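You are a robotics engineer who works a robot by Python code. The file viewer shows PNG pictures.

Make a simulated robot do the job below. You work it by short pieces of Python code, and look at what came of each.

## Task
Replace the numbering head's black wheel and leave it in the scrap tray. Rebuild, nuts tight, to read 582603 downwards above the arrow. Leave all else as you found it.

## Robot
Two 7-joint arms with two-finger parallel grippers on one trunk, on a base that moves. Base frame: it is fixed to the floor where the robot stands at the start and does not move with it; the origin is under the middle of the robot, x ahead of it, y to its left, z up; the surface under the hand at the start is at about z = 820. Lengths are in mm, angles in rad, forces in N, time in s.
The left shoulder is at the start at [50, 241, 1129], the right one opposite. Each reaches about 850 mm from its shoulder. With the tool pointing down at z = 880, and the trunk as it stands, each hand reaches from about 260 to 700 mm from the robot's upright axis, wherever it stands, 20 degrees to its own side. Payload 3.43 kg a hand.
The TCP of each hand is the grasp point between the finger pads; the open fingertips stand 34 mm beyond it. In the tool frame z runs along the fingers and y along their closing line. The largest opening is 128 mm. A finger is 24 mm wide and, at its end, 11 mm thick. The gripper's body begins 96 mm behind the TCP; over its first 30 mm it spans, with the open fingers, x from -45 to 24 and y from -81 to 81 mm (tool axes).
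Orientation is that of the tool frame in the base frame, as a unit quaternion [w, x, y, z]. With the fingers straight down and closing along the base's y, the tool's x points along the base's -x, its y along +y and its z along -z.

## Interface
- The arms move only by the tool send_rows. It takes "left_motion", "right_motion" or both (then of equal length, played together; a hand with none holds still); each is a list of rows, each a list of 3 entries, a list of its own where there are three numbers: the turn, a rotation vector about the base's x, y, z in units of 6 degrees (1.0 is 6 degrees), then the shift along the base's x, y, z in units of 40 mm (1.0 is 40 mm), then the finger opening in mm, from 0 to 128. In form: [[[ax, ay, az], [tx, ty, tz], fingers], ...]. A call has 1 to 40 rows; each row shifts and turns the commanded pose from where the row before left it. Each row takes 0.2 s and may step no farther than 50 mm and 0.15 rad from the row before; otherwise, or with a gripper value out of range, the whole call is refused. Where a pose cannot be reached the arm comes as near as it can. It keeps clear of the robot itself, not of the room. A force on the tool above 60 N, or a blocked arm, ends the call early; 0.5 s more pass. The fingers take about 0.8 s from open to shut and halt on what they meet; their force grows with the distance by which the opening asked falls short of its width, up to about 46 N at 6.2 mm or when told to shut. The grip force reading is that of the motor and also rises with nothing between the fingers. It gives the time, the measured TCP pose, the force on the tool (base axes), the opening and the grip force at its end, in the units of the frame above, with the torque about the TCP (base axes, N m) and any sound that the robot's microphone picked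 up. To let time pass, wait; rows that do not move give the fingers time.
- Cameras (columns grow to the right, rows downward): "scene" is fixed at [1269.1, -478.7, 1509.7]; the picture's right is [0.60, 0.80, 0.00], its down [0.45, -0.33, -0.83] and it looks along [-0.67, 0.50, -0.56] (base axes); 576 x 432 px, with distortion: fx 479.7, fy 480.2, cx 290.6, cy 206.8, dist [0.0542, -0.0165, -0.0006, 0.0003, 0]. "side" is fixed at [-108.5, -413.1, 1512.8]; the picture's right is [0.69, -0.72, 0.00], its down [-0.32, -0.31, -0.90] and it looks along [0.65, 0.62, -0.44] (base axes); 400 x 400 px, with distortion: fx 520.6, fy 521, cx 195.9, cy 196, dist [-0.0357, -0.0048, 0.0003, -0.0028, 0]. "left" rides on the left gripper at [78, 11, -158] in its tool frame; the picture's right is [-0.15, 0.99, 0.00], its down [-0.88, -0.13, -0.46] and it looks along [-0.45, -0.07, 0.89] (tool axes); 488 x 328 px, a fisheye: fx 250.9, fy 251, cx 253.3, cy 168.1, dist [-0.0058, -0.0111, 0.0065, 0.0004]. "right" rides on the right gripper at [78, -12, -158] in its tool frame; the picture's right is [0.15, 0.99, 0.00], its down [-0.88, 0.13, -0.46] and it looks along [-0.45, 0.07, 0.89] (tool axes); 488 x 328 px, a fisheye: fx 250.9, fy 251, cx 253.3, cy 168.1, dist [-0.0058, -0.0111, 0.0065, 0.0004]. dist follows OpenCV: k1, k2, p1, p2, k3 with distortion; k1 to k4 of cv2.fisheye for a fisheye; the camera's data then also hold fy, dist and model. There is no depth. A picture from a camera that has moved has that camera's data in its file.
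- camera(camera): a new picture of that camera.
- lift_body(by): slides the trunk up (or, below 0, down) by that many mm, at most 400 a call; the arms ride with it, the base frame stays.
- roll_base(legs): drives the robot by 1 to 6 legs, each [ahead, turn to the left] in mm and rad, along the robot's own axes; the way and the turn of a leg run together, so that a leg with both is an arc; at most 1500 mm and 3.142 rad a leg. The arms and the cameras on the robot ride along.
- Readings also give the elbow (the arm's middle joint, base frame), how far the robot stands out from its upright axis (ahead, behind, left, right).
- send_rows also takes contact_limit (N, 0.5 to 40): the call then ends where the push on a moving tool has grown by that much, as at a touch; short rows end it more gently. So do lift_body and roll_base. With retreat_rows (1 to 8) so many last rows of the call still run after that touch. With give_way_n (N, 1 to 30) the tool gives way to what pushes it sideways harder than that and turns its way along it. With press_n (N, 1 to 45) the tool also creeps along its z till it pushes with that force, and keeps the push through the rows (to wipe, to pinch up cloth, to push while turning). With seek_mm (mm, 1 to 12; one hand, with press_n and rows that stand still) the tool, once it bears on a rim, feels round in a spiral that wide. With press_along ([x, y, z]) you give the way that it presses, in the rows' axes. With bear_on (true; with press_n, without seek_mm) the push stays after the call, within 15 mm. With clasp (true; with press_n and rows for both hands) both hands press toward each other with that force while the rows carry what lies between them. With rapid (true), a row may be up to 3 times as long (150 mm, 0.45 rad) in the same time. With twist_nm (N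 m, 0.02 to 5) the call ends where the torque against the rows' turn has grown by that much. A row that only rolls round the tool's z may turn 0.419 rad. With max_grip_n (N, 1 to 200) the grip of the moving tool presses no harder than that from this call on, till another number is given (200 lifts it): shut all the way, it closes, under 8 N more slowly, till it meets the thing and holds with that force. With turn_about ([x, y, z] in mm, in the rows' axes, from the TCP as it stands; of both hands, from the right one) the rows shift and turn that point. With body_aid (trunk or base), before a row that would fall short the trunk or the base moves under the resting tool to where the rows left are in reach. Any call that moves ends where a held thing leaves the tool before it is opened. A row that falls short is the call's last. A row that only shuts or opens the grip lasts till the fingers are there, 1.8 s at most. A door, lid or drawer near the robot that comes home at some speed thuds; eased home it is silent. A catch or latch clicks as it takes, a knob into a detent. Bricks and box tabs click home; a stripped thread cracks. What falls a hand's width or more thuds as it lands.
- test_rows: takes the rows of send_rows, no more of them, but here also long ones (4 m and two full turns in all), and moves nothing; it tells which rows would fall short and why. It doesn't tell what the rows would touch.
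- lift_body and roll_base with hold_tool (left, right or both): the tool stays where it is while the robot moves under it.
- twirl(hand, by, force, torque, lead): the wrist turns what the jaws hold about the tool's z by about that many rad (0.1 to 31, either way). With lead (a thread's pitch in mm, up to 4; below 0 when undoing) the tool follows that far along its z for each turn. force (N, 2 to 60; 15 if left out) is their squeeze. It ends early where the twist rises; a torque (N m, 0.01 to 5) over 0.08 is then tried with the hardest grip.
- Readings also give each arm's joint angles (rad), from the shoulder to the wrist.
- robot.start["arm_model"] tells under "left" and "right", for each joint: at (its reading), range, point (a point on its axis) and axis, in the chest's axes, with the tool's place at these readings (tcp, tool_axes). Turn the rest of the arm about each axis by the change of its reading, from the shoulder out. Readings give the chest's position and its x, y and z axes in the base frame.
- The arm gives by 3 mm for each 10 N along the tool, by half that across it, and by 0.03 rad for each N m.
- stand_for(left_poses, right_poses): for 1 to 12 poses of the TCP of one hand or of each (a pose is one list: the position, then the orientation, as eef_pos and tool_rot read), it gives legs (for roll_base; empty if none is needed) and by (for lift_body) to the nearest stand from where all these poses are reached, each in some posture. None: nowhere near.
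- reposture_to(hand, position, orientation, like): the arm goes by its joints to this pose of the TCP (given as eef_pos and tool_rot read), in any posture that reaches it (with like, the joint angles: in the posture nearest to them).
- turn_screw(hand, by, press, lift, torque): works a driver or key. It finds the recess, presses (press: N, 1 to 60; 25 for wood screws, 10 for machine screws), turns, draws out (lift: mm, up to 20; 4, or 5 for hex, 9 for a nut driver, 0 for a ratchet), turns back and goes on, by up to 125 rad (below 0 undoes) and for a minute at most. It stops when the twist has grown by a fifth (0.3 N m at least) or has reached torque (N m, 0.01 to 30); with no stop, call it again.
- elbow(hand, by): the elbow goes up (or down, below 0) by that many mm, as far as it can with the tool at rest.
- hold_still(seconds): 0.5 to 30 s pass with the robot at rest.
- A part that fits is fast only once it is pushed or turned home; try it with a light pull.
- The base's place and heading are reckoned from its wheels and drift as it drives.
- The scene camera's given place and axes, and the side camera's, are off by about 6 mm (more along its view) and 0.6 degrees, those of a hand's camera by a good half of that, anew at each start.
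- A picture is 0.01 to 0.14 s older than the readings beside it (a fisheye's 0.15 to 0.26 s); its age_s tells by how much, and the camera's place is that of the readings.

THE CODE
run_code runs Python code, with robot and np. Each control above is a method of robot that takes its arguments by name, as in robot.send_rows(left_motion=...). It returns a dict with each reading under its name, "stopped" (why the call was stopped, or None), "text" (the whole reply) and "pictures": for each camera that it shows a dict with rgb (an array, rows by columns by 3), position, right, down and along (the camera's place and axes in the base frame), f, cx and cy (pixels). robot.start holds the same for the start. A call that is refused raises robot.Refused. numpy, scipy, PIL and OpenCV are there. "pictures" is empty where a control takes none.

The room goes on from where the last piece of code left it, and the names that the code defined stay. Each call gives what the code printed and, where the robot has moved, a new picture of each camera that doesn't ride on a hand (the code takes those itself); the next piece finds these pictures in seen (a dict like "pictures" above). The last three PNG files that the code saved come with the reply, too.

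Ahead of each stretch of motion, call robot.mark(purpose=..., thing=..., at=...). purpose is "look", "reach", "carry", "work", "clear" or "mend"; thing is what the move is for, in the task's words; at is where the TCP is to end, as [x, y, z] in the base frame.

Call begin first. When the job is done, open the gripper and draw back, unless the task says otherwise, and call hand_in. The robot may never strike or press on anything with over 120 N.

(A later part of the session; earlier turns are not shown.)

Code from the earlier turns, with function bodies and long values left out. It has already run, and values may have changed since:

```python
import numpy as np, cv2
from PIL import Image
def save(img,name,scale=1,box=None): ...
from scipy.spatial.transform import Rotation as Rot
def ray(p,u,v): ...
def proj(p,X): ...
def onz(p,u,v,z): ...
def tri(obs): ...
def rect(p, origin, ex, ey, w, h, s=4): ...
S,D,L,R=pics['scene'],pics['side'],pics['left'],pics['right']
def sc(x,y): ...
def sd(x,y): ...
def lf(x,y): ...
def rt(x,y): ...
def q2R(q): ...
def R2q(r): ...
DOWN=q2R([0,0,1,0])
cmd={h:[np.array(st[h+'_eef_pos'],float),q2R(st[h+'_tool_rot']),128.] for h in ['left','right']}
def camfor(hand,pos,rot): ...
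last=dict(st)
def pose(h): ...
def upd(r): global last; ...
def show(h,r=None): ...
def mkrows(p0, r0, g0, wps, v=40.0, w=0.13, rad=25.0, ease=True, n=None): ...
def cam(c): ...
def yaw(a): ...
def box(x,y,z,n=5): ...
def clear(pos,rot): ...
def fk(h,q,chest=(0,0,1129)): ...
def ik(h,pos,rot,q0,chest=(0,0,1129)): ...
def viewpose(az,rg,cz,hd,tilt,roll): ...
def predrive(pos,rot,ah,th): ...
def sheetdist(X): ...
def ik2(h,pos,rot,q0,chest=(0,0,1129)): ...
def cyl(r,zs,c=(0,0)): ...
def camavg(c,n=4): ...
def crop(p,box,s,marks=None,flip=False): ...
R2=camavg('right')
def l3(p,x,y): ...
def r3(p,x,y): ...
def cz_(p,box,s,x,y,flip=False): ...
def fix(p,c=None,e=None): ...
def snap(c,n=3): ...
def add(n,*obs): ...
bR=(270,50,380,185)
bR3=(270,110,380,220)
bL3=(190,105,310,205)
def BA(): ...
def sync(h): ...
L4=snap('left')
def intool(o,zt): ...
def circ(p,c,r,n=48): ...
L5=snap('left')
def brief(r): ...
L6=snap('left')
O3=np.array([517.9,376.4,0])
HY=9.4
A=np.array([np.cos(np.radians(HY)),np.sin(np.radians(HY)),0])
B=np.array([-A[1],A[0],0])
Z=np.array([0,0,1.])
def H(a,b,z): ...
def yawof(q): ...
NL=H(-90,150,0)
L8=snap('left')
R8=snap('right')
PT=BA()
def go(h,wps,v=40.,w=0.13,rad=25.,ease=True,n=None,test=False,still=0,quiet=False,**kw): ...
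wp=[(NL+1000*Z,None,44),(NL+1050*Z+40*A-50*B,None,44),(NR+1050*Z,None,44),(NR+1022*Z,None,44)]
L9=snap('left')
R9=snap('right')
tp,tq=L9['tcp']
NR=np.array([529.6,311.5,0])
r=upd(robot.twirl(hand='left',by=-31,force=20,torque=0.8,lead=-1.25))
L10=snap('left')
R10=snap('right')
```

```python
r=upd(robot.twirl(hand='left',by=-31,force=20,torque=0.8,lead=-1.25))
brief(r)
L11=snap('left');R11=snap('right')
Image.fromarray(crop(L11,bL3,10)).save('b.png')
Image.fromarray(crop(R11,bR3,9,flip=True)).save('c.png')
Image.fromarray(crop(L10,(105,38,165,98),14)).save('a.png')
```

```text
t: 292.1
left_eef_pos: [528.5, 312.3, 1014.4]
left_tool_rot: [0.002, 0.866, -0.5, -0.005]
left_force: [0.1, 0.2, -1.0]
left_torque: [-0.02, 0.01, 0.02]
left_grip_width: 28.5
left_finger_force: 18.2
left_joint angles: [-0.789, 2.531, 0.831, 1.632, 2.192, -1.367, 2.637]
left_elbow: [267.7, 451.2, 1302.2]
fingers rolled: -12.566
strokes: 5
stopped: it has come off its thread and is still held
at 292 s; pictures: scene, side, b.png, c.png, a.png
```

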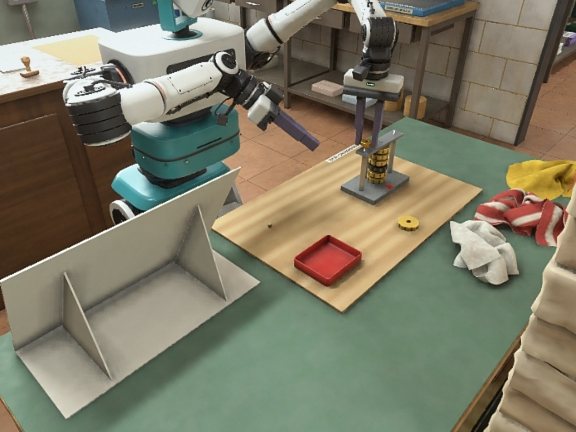

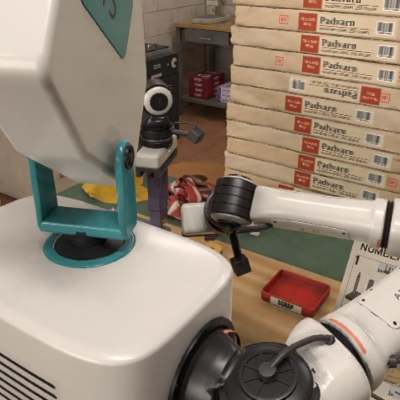

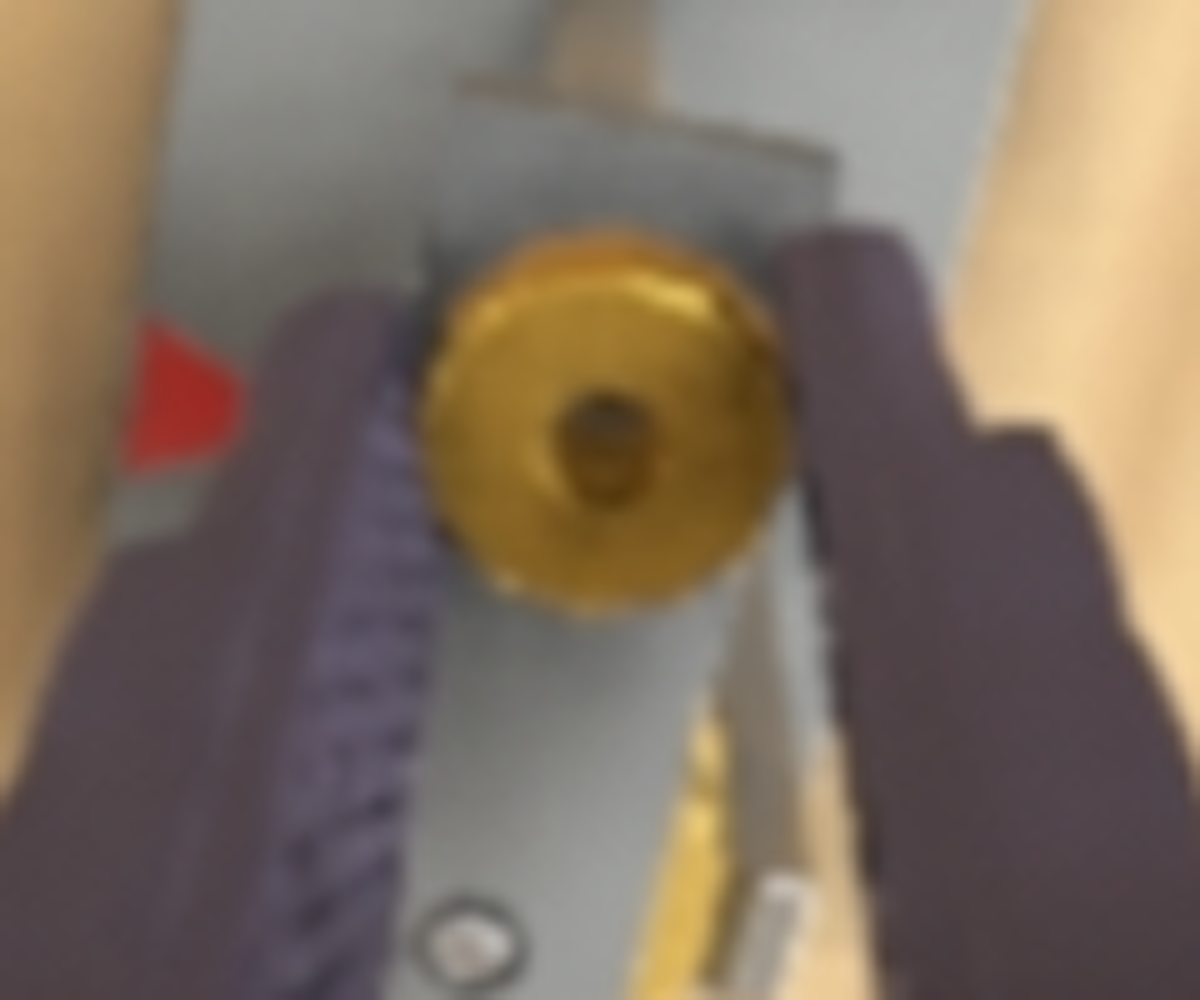

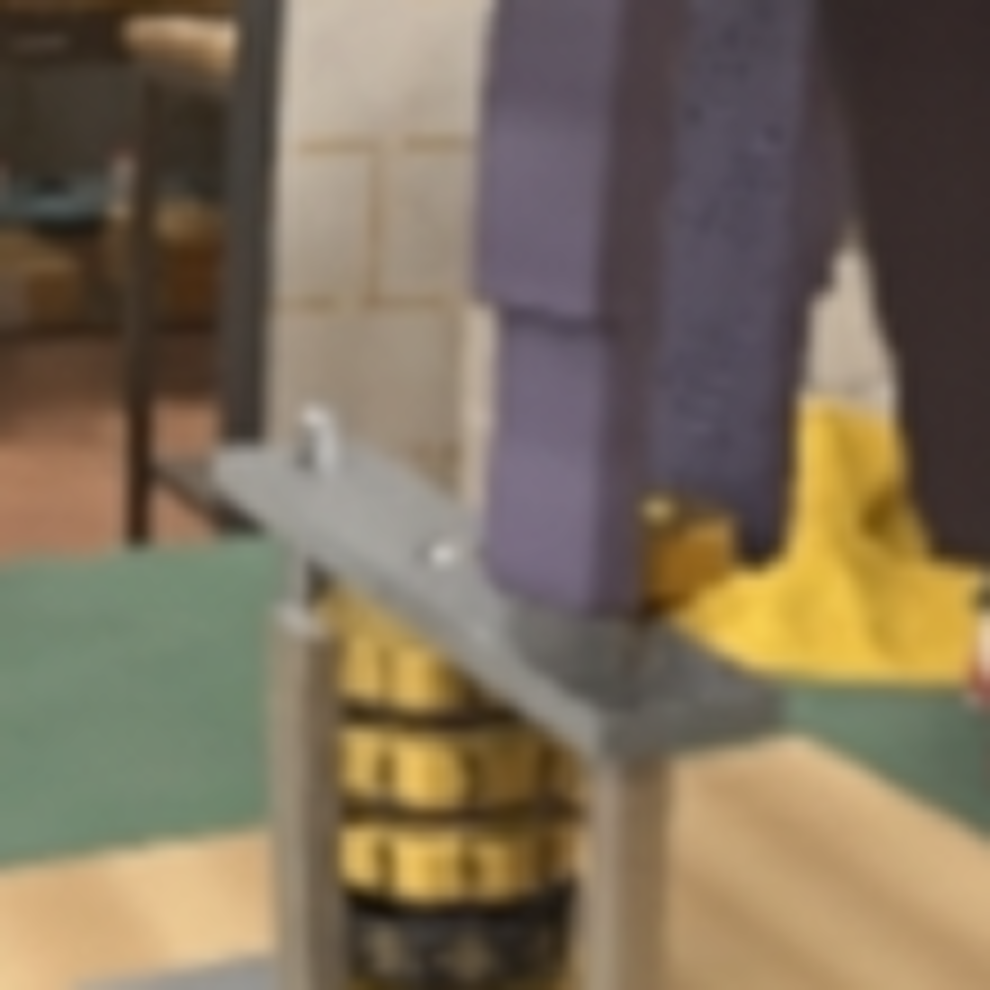

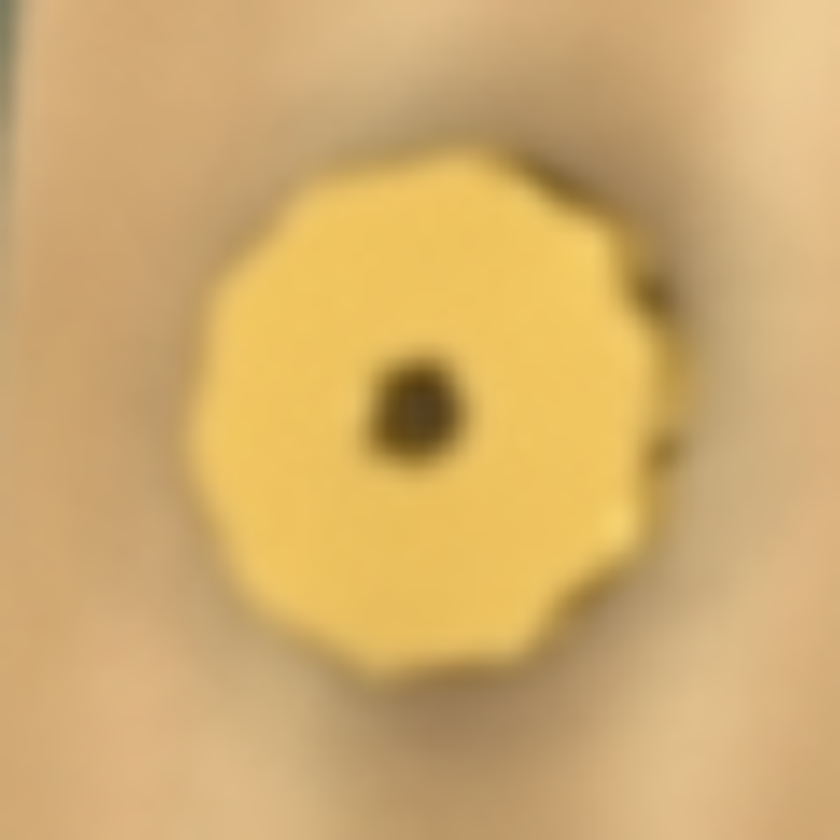

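```python
add('nutR',cz_(L9,bL3,10,604,346));add('plateRR',cz_(L9,bL3,10,381,135),cz_(L10,bL3,10,840,186));add('shaft',l3(L10,709,613),cz_(L11,bL3,10,470,944))
add('baseRR',l3(L10,880,308));add('boardFL',l3(L10,332,657));add('spare',cz_(L10,(105,38,0,0),14,416,412),r3(R2,772,707))
add('baseFR',l3(L10,634,260),cz_(R2,bR,9,915,940,True));add('bar',l3(L10,799,608))
PT=BA()
for k,v in PT.items(): print(k,v)
cmd['left']=[np.array([528.8,311.9,1014.4]),yaw(yawof(pose('left')[1])),0.]
NR2=H(-142,145,0)
robot.mark(purpose='carry',thing='right nut',at=(NR2+868*Z).tolist())
wp=[([528.8,311.9,1048],None,0),(NR2+1040*Z+25*A-35*B,yaw(25),0),(NR2+960*Z,yaw(HY),0),(NR2+875*Z,yaw(HY),0)]
t=go('left',wp,test=True,v=38,w=.14)
go('left',wp,v=38,w=.14,max_grip_n=20)
r=go('left',[(NR2+860*Z,None,0)],v=2,ease=False,contact_limit=3)
NRpark=cmd['left'][0].copy()
L12=snap('left');save(L12['rgb'],'a.png',2)
```

```text
L [-2.57 -0.08  3.83] [-0.17 -0.11 -0.28] R [-0.13  1.05 -3.63] [0.1  0.11 0.03] inset [0.62 0.55] rms 0.8122325087032619
nutL [507.51 442.57 976.26]
nutR [529.63 312.64 977.02]
shaft [518.68 378.14 962.77]
baseRR [479.4  285.13 842.56]
baseRL [451.74 451.67 840.41]
plateRR [516.34 292.24 961.27]
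plateRL [487.55 457.07 960.2 ]
boardRL [290.92 530.12 825.99]
boardFL [705.01 600.97 826.15]
boardFR [810.55  -9.64 827.56]
bar [487.86 372.33 953.15]
spare [696.39 311.17 836.65]
baseFR [585.33 303.55 843.41]
19 every row is in reach
left t 294.5 pos [ 440.8  405.8 1043.1] rot [ 0.6  -0.36 60.92] F [-0.1, 0.5, -1.0] T [-0.04, -0.01, 0.05] w 3.4 gf 0.1 stop stopped in row 11 (left hand): the held thing left the tool; the commanded pose is now the measured one
   meas-cmd [ 0.27 -0.26 -0.01]
Traceback (most recent call last):
  File "code32", line 13, in <module>
    r=go('left',[(NR2+860*Z,None,0)],v=2,ease=False,contact_limit=3)
  File "code29", line 13, in go
    r=upd(robot.send_rows(**{h+'_motion':rows},**kw))
          ~~~~~~~~~~~~~~~^^^^^^^^^^^^^^^^^^^^^^^^^^^
Refused: the rows must be a list of 1 to 40 entries
at 295 s; pictures: scene, side
```

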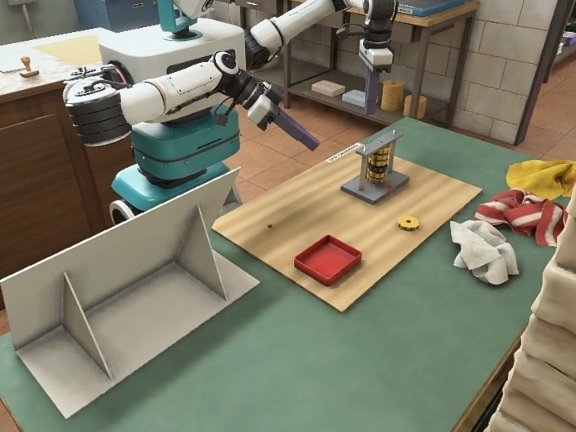

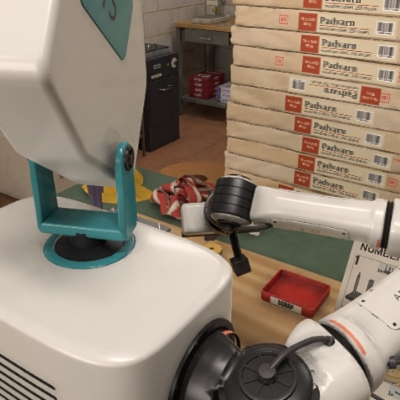

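```python
print(last['text'])
L12=snap('left');R12=snap('right');S12=camavg('scene',3)
save(L12['rgb'],'a.png',3); save(np.ascontiguousarray(R12['rgb'][::-1,::-1]),'b.png',3); save(S12['rgb'],'c.png',2.5)
```

```text
t: 294.5
left_eef_pos: [440.8, 405.8, 1043.1]
left_tool_rot: [0.003, -0.507, 0.862, 0.005]
left_force: [-0.1, 0.5, -1.0]
left_torque: [-0.04, -0.01, 0.05]
left_grip_width: 3.4
left_finger_force: 0.1
left_joint angles: [-0.641, 2.086, 0.906, 1.855, 2.005, -1.639, 1.562]
left_elbow: [170.2, 531.2, 1253.3]
right_eef_pos: [500.8, 136.5, 1038.6]
right_tool_rot: [0.38, -0.394, 0.816, 0.185]
right_force: [-0.5, 0.3, -0.1]
right_torque: [0.02, -0.01, 0.03]
right_grip_width: 0.0
right_finger_force: 35.2
right_joint angles: [1.806, 0.452, -1.539, 2.232, -2.129, 1.162, -1.906]
right_elbow: [480.6, -289.1, 1192.1]
left joints allow a turn about the tool's z of: [4.538, -1.745]
trunk travel left (down, up): [-297.0, 104.0]
robot x, y, heading: [95.2, 8.4, 0.169]
stands out: [472.0, 280.0, 574.0, 414.0]
chest position: [98.1, 6.9, 1125.7]
chest axes: [[0.9858, 0.1678, -0.0004], [-0.1678, 0.9858, 0.0006], [0.0005, -0.0005, 1.0]]
heard: thud, thud
stopped in row 11 (left hand): the held thing left the tool; the commanded pose is now the measured one
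at 303 s; pictures: a.png, b.png, c.png
```

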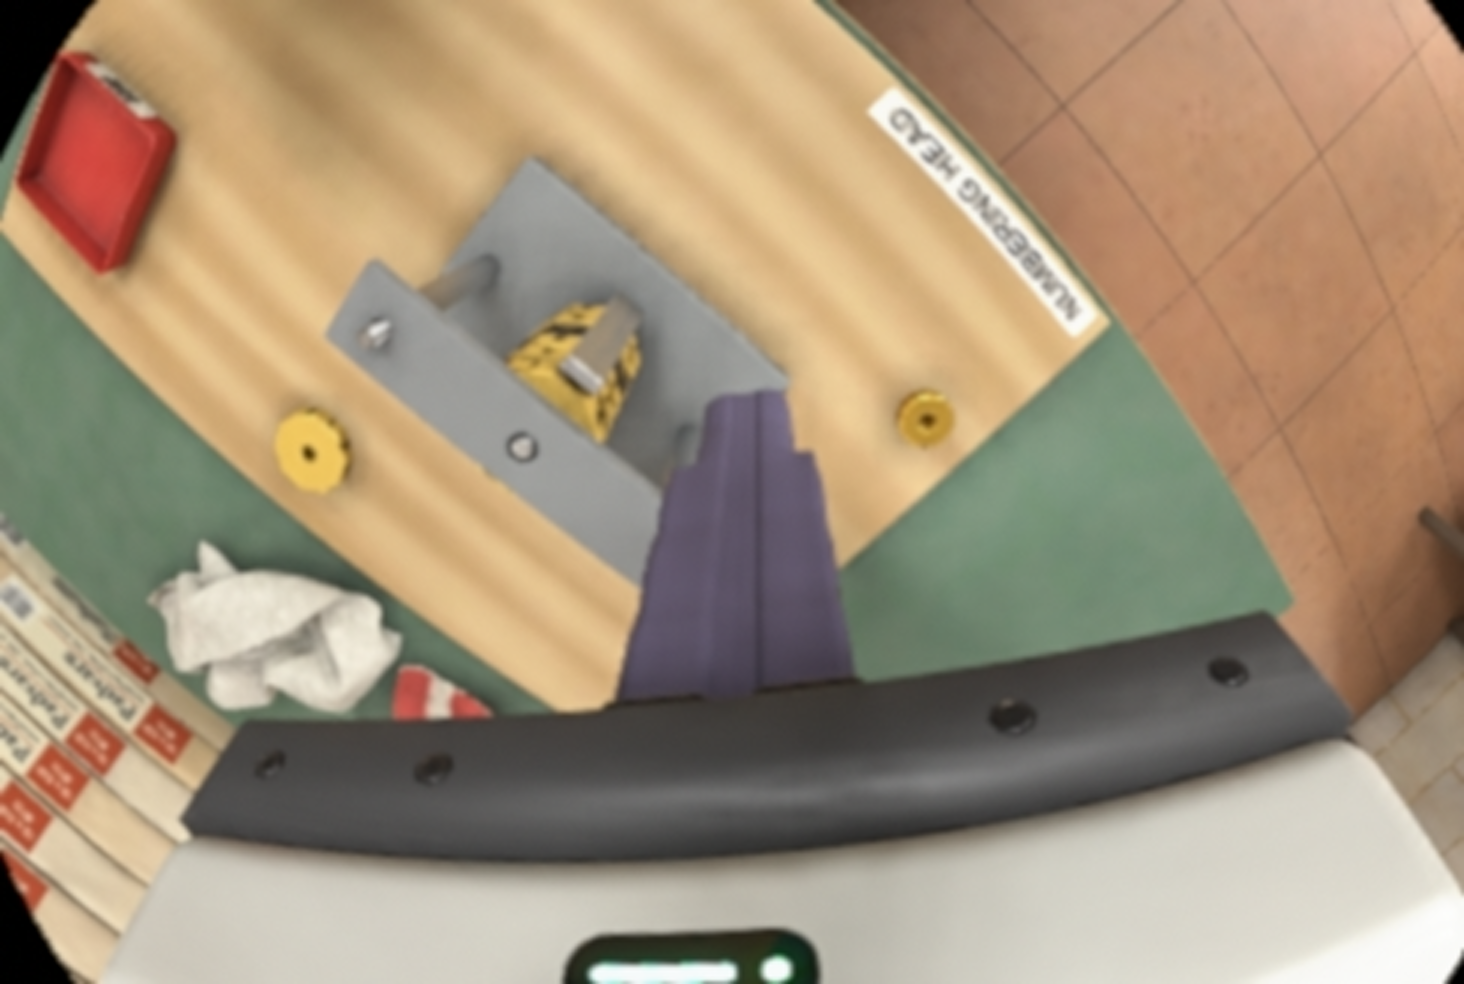

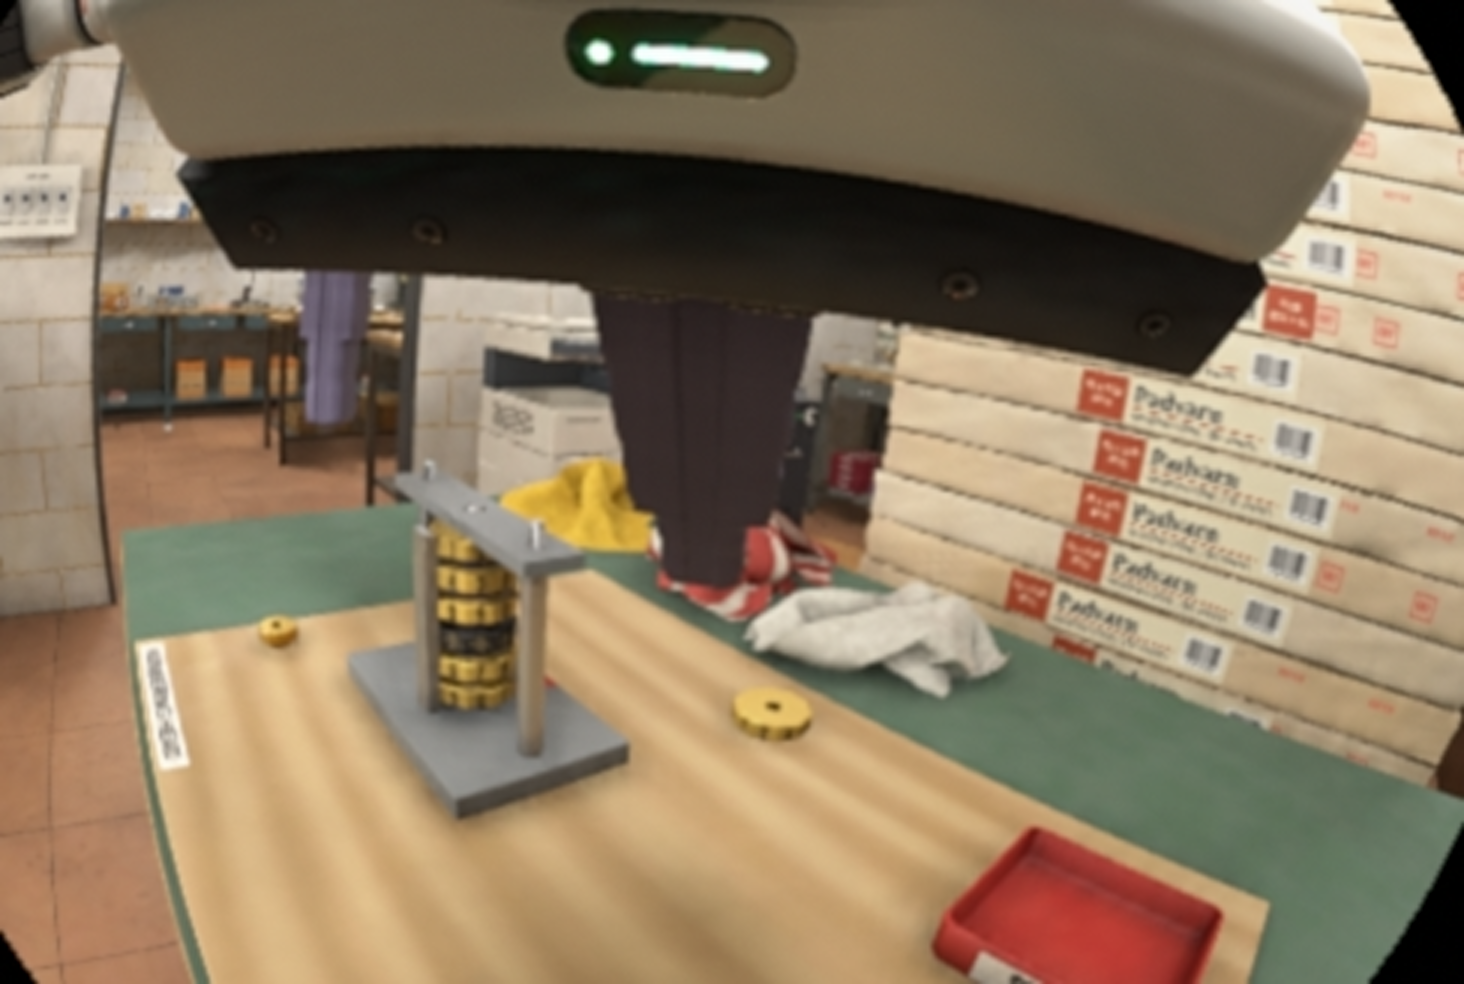

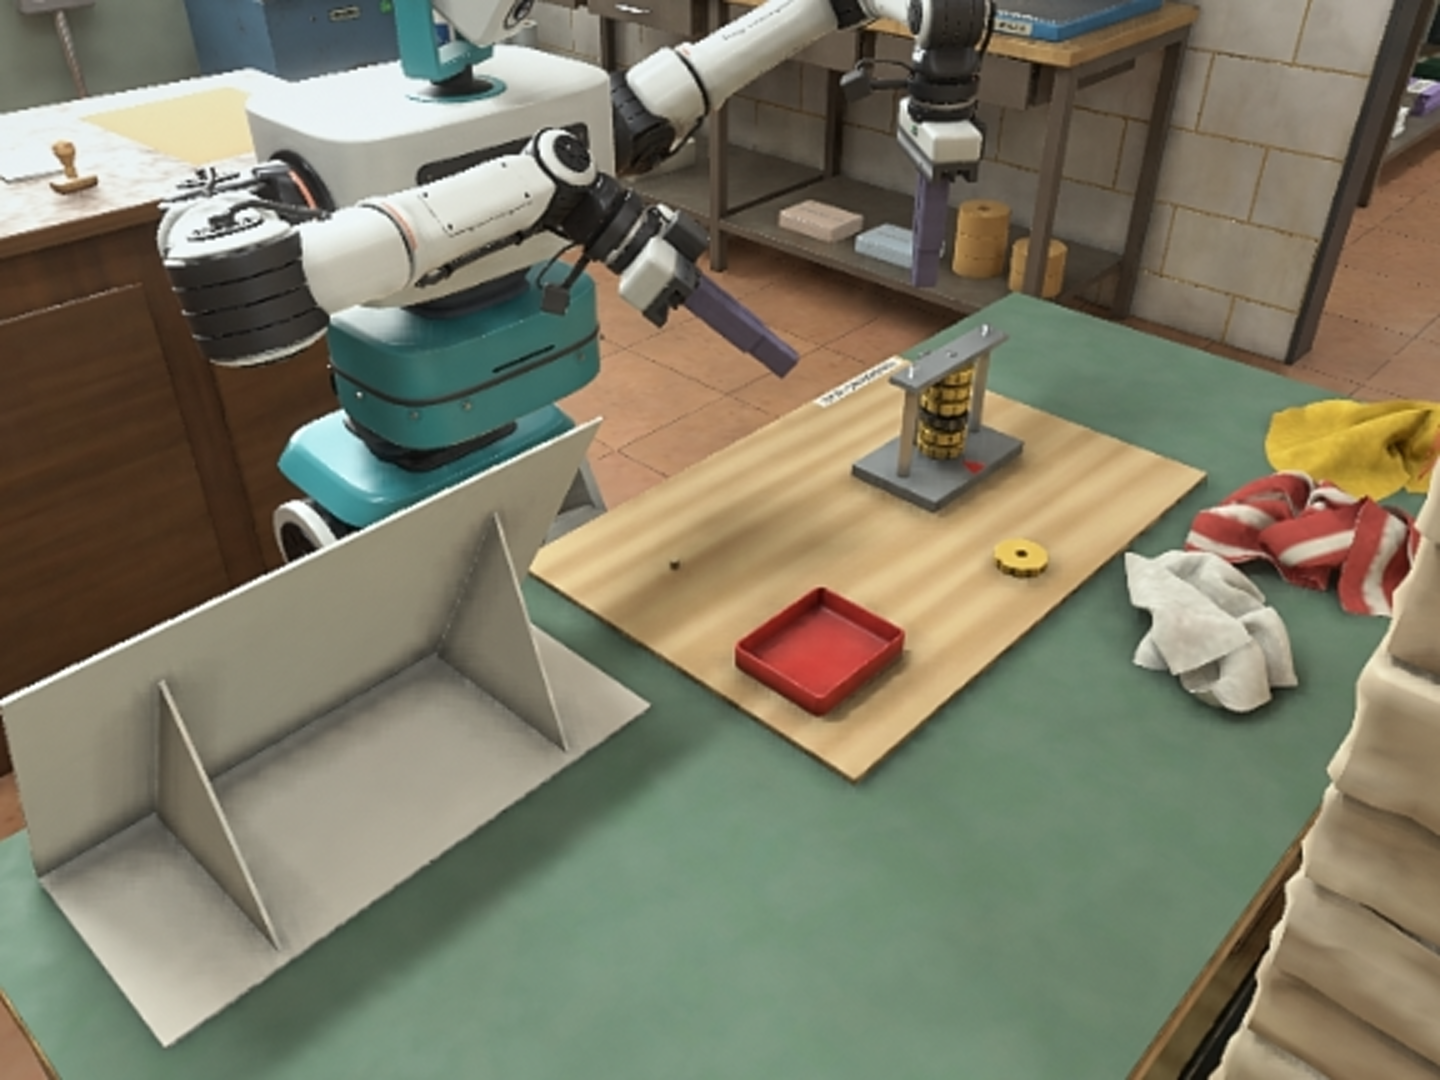

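```python
def diffimg(a,b,s=2):
    a=cv2.GaussianBlur(a.astype(np.float32),(0,0),1);b=cv2.GaussianBlur(b.astype(np.float32),(0,0),1)
    b=b*np.median(a/(b+1),axis=(0,1))
    d=np.abs(a-b).max(2); return cv2.resize(np.clip(d*6,0,255).astype(np.uint8),None,fx=s,fy=s)
Image.fromarray(diffimg(S12['rgb'],S['rgb'],2)).save('a.png')
Image.fromarray(np.ascontiguousarray(diffimg(R12['rgb'],R11['rgb'],3)[::-1,::-1])).save('b.png')
D12=camavg('side',3); save(D12['rgb'],'c.png',3)
print(robot.camera(camera='scene')['t'])
```

```text
Traceback (most recent call last):
  File "code34", line 9, in <module>
    print(robot.camera(camera='scene')['t'])
          ~~~~~~~~~~~~~~~~~~~~~~~~~~~~^^^^^
KeyError: 't'
at 304 s; pictures: a.png, b.png, c.png
```

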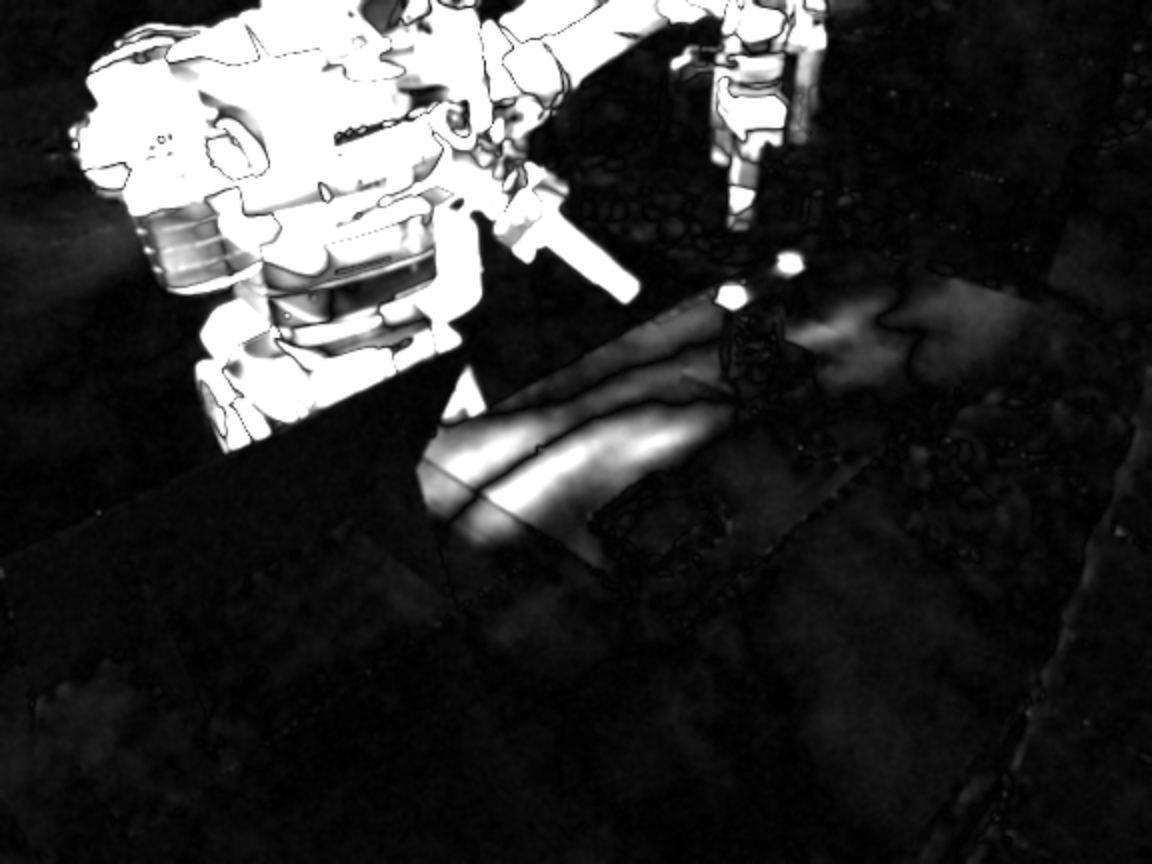

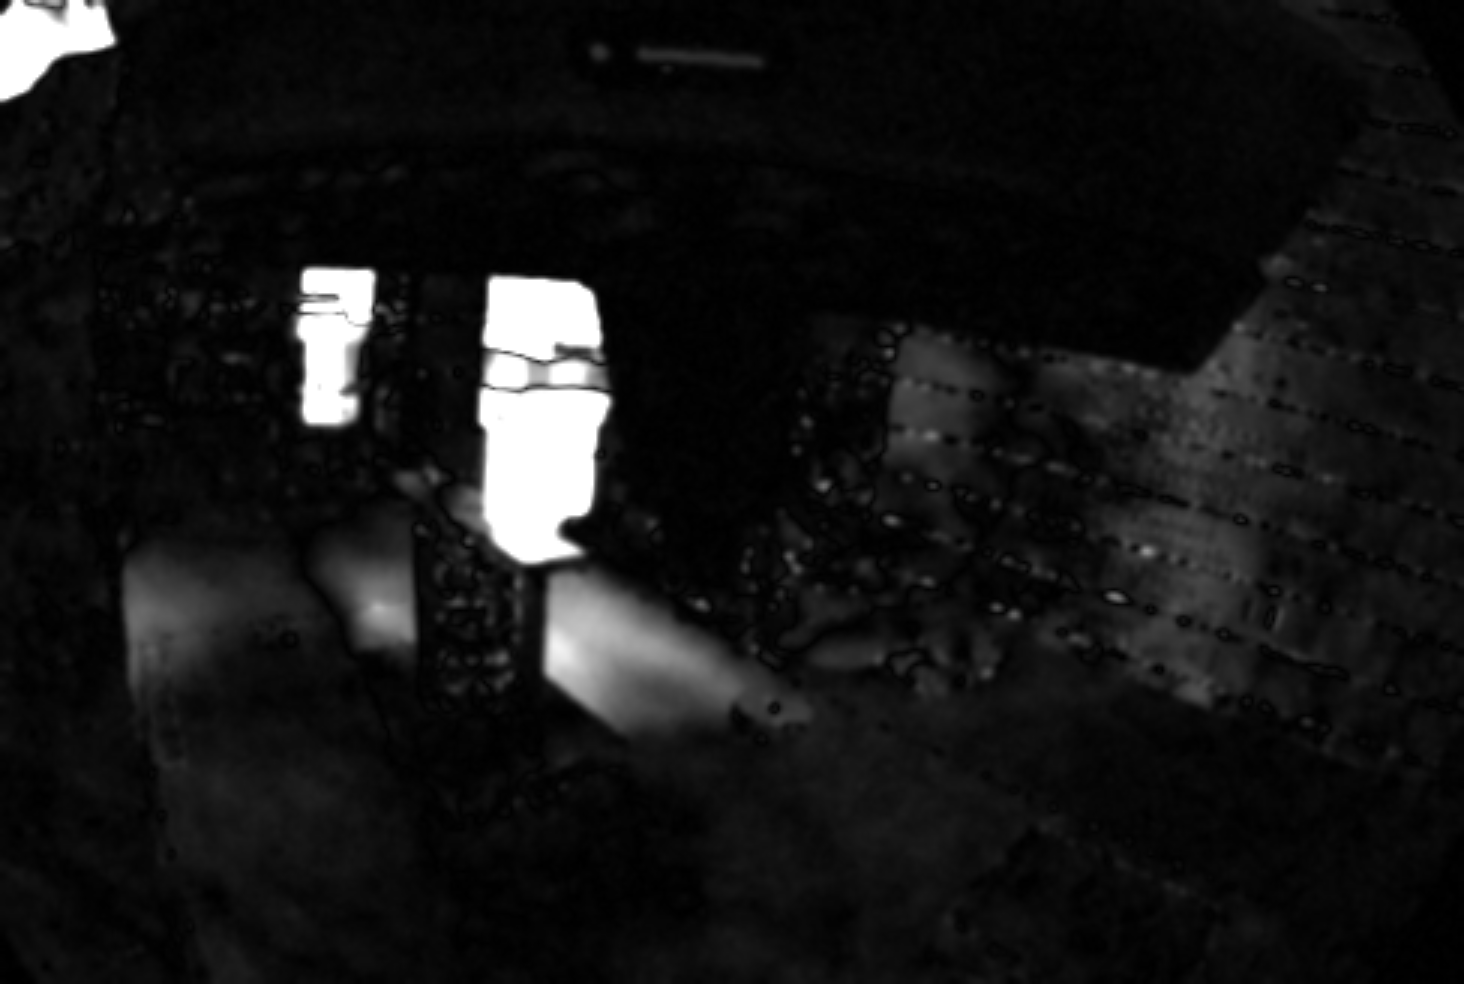

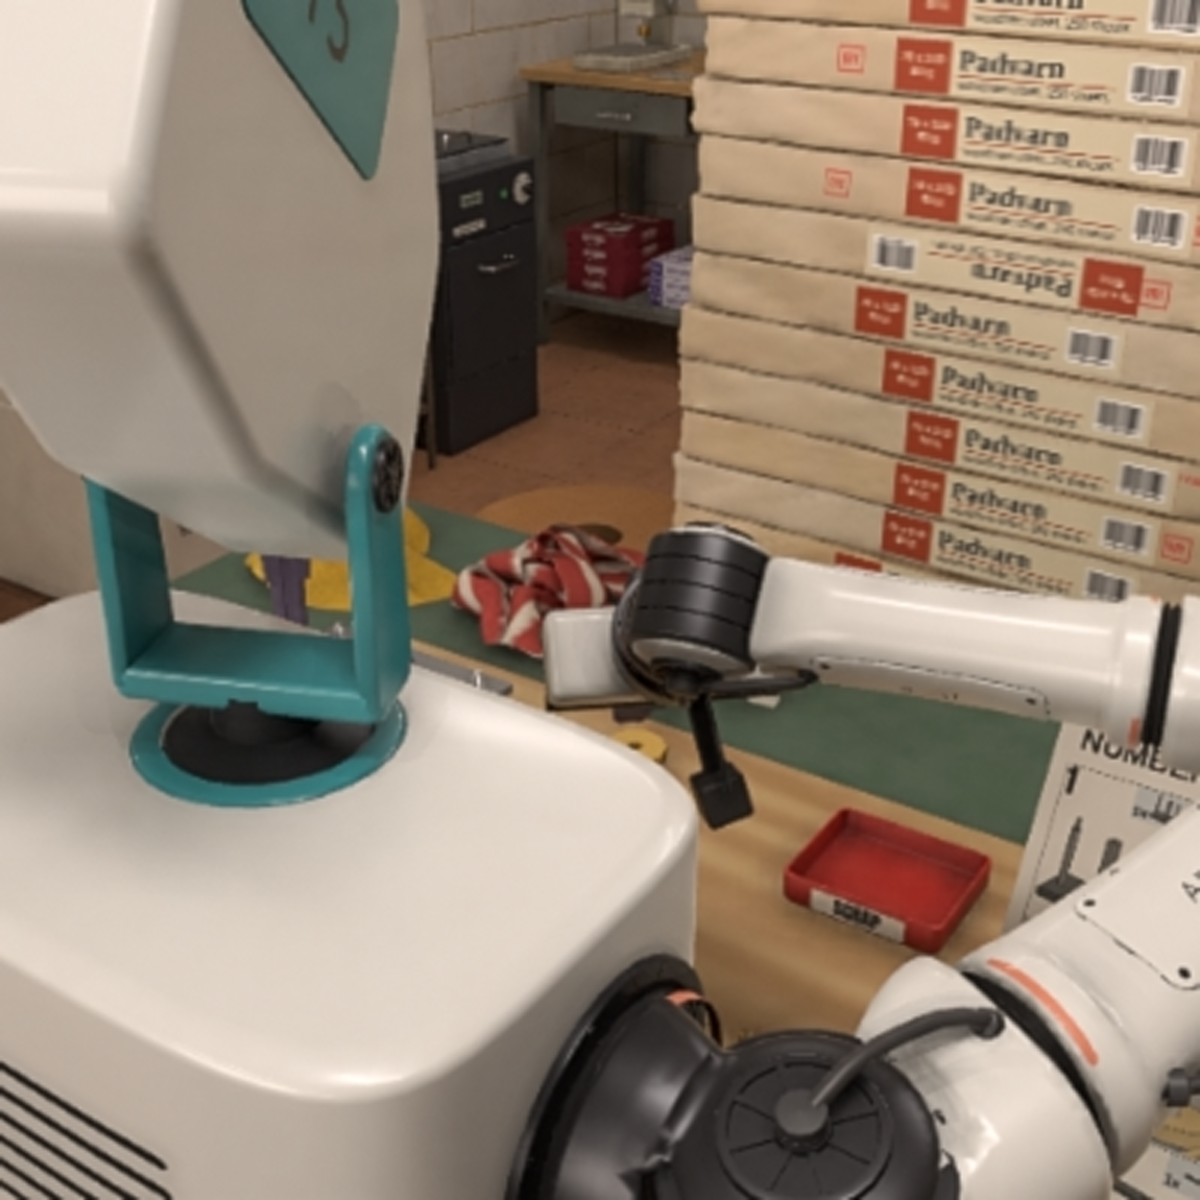

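```python
cmd['left'][2]=0.
lp=np.array([265,500,1060.]); lr=Rot.from_euler('z',10,degrees=True)*Rot.from_euler('y',18,degrees=True)*DOWN
t=go('left',[(lp,lr,128)],test=True)
if 'every row is in reach' in t['text']:
    robot.mark(purpose='mend',thing='dropped right nut (search)',at=lp.tolist())
    go('left',[(lp,lr,128)],max_grip_n=200,still=1)
    L13=snap('left',5); save(L13['rgb'],'a.png',3); print(L13['position'])
```

```text
9 every row is in reach
left t 306.6 pos [ 264.2  499.6 1061. ] rot [-1.84 18.21 10.26] F [0.6, 0.0, 0.2] T [0.02, -0.02, -0.01] w 127.8 gf 0.0 stop None
   meas-cmd [-0.8 -0.4  1. ]
[ 237.9  508.5 1234.7]
at 307 s; pictures: scene, side, a.png
```

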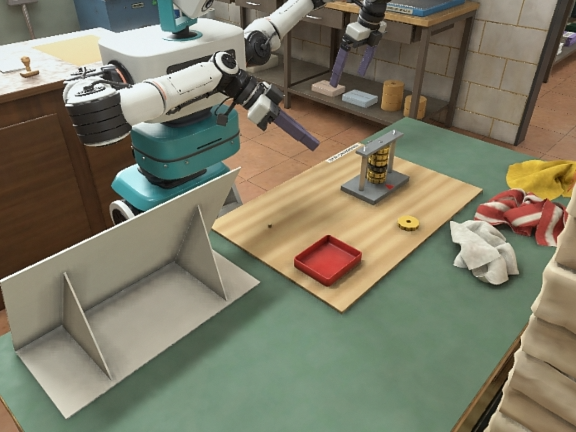

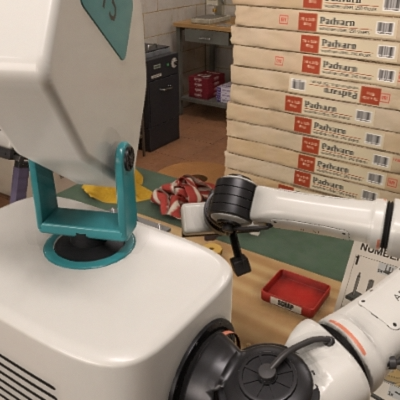

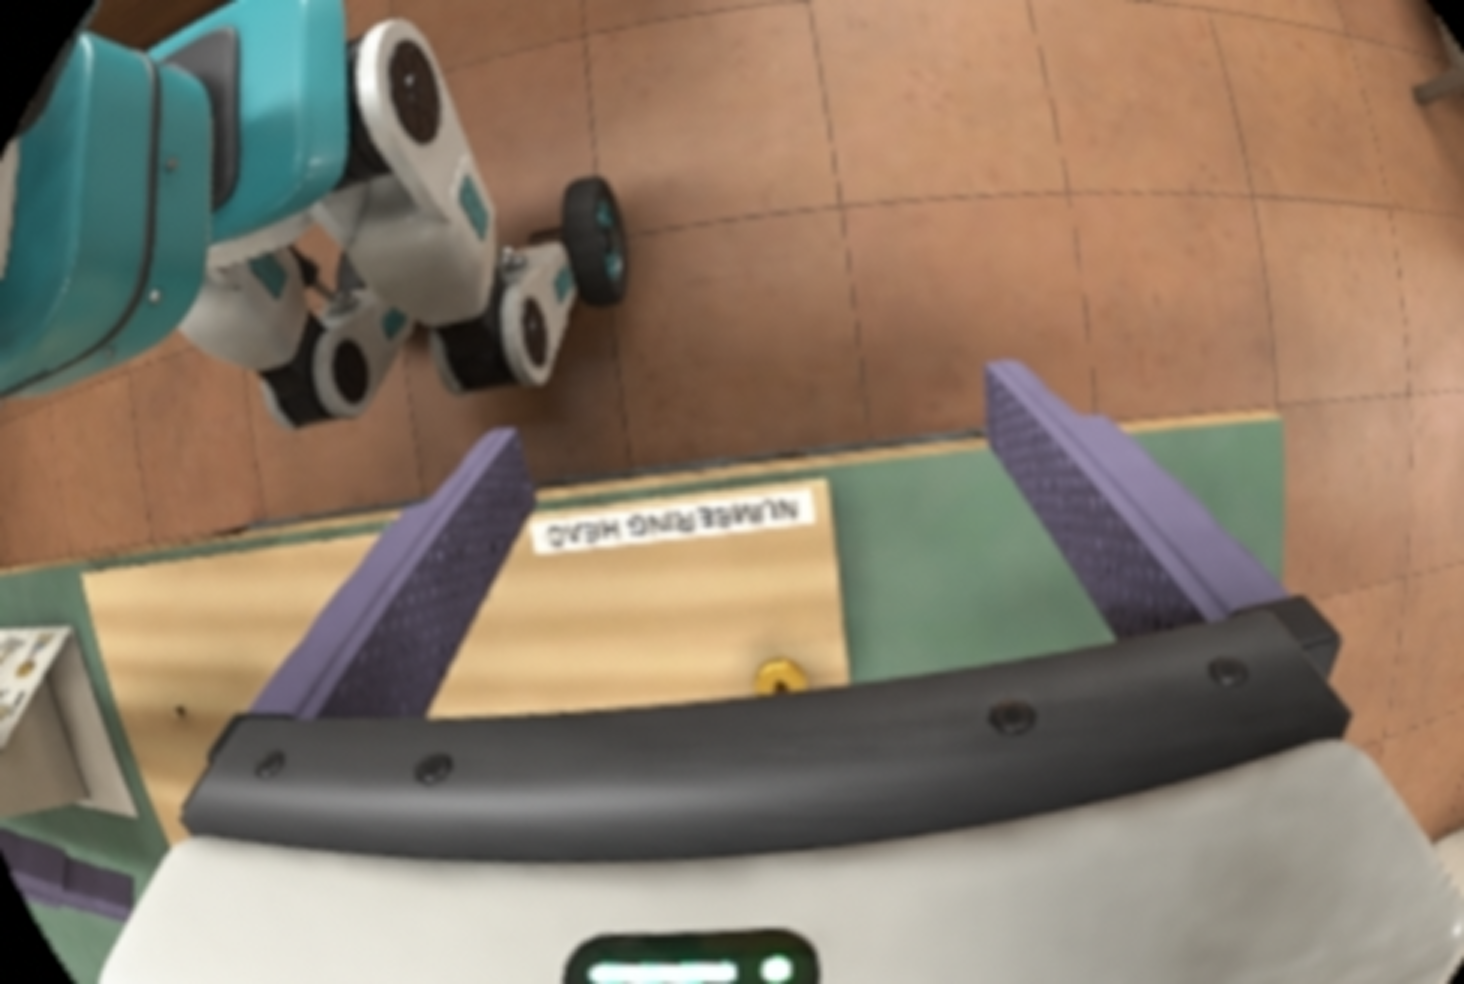

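```python
S13=camavg('scene',6);R13=snap('right',6);D13=camavg('side',6)
Image.fromarray(np.vstack([diffimg(S13['rgb'],S12['rgb'],2)])).save('a.png')
Image.fromarray(np.ascontiguousarray(diffimg(R13['rgb'],R2['rgb'],3)[::-1,::-1])).save('b.png')
Image.fromarray(np.hstack([diffimg(D13['rgb'],D['rgb'],2),cv2.resize(D13['rgb'],None,fx=2,fy=2)[:,:,1]])).save('c.png')
```

```text
at 307 s; pictures: a.png, b.png, c.png
```

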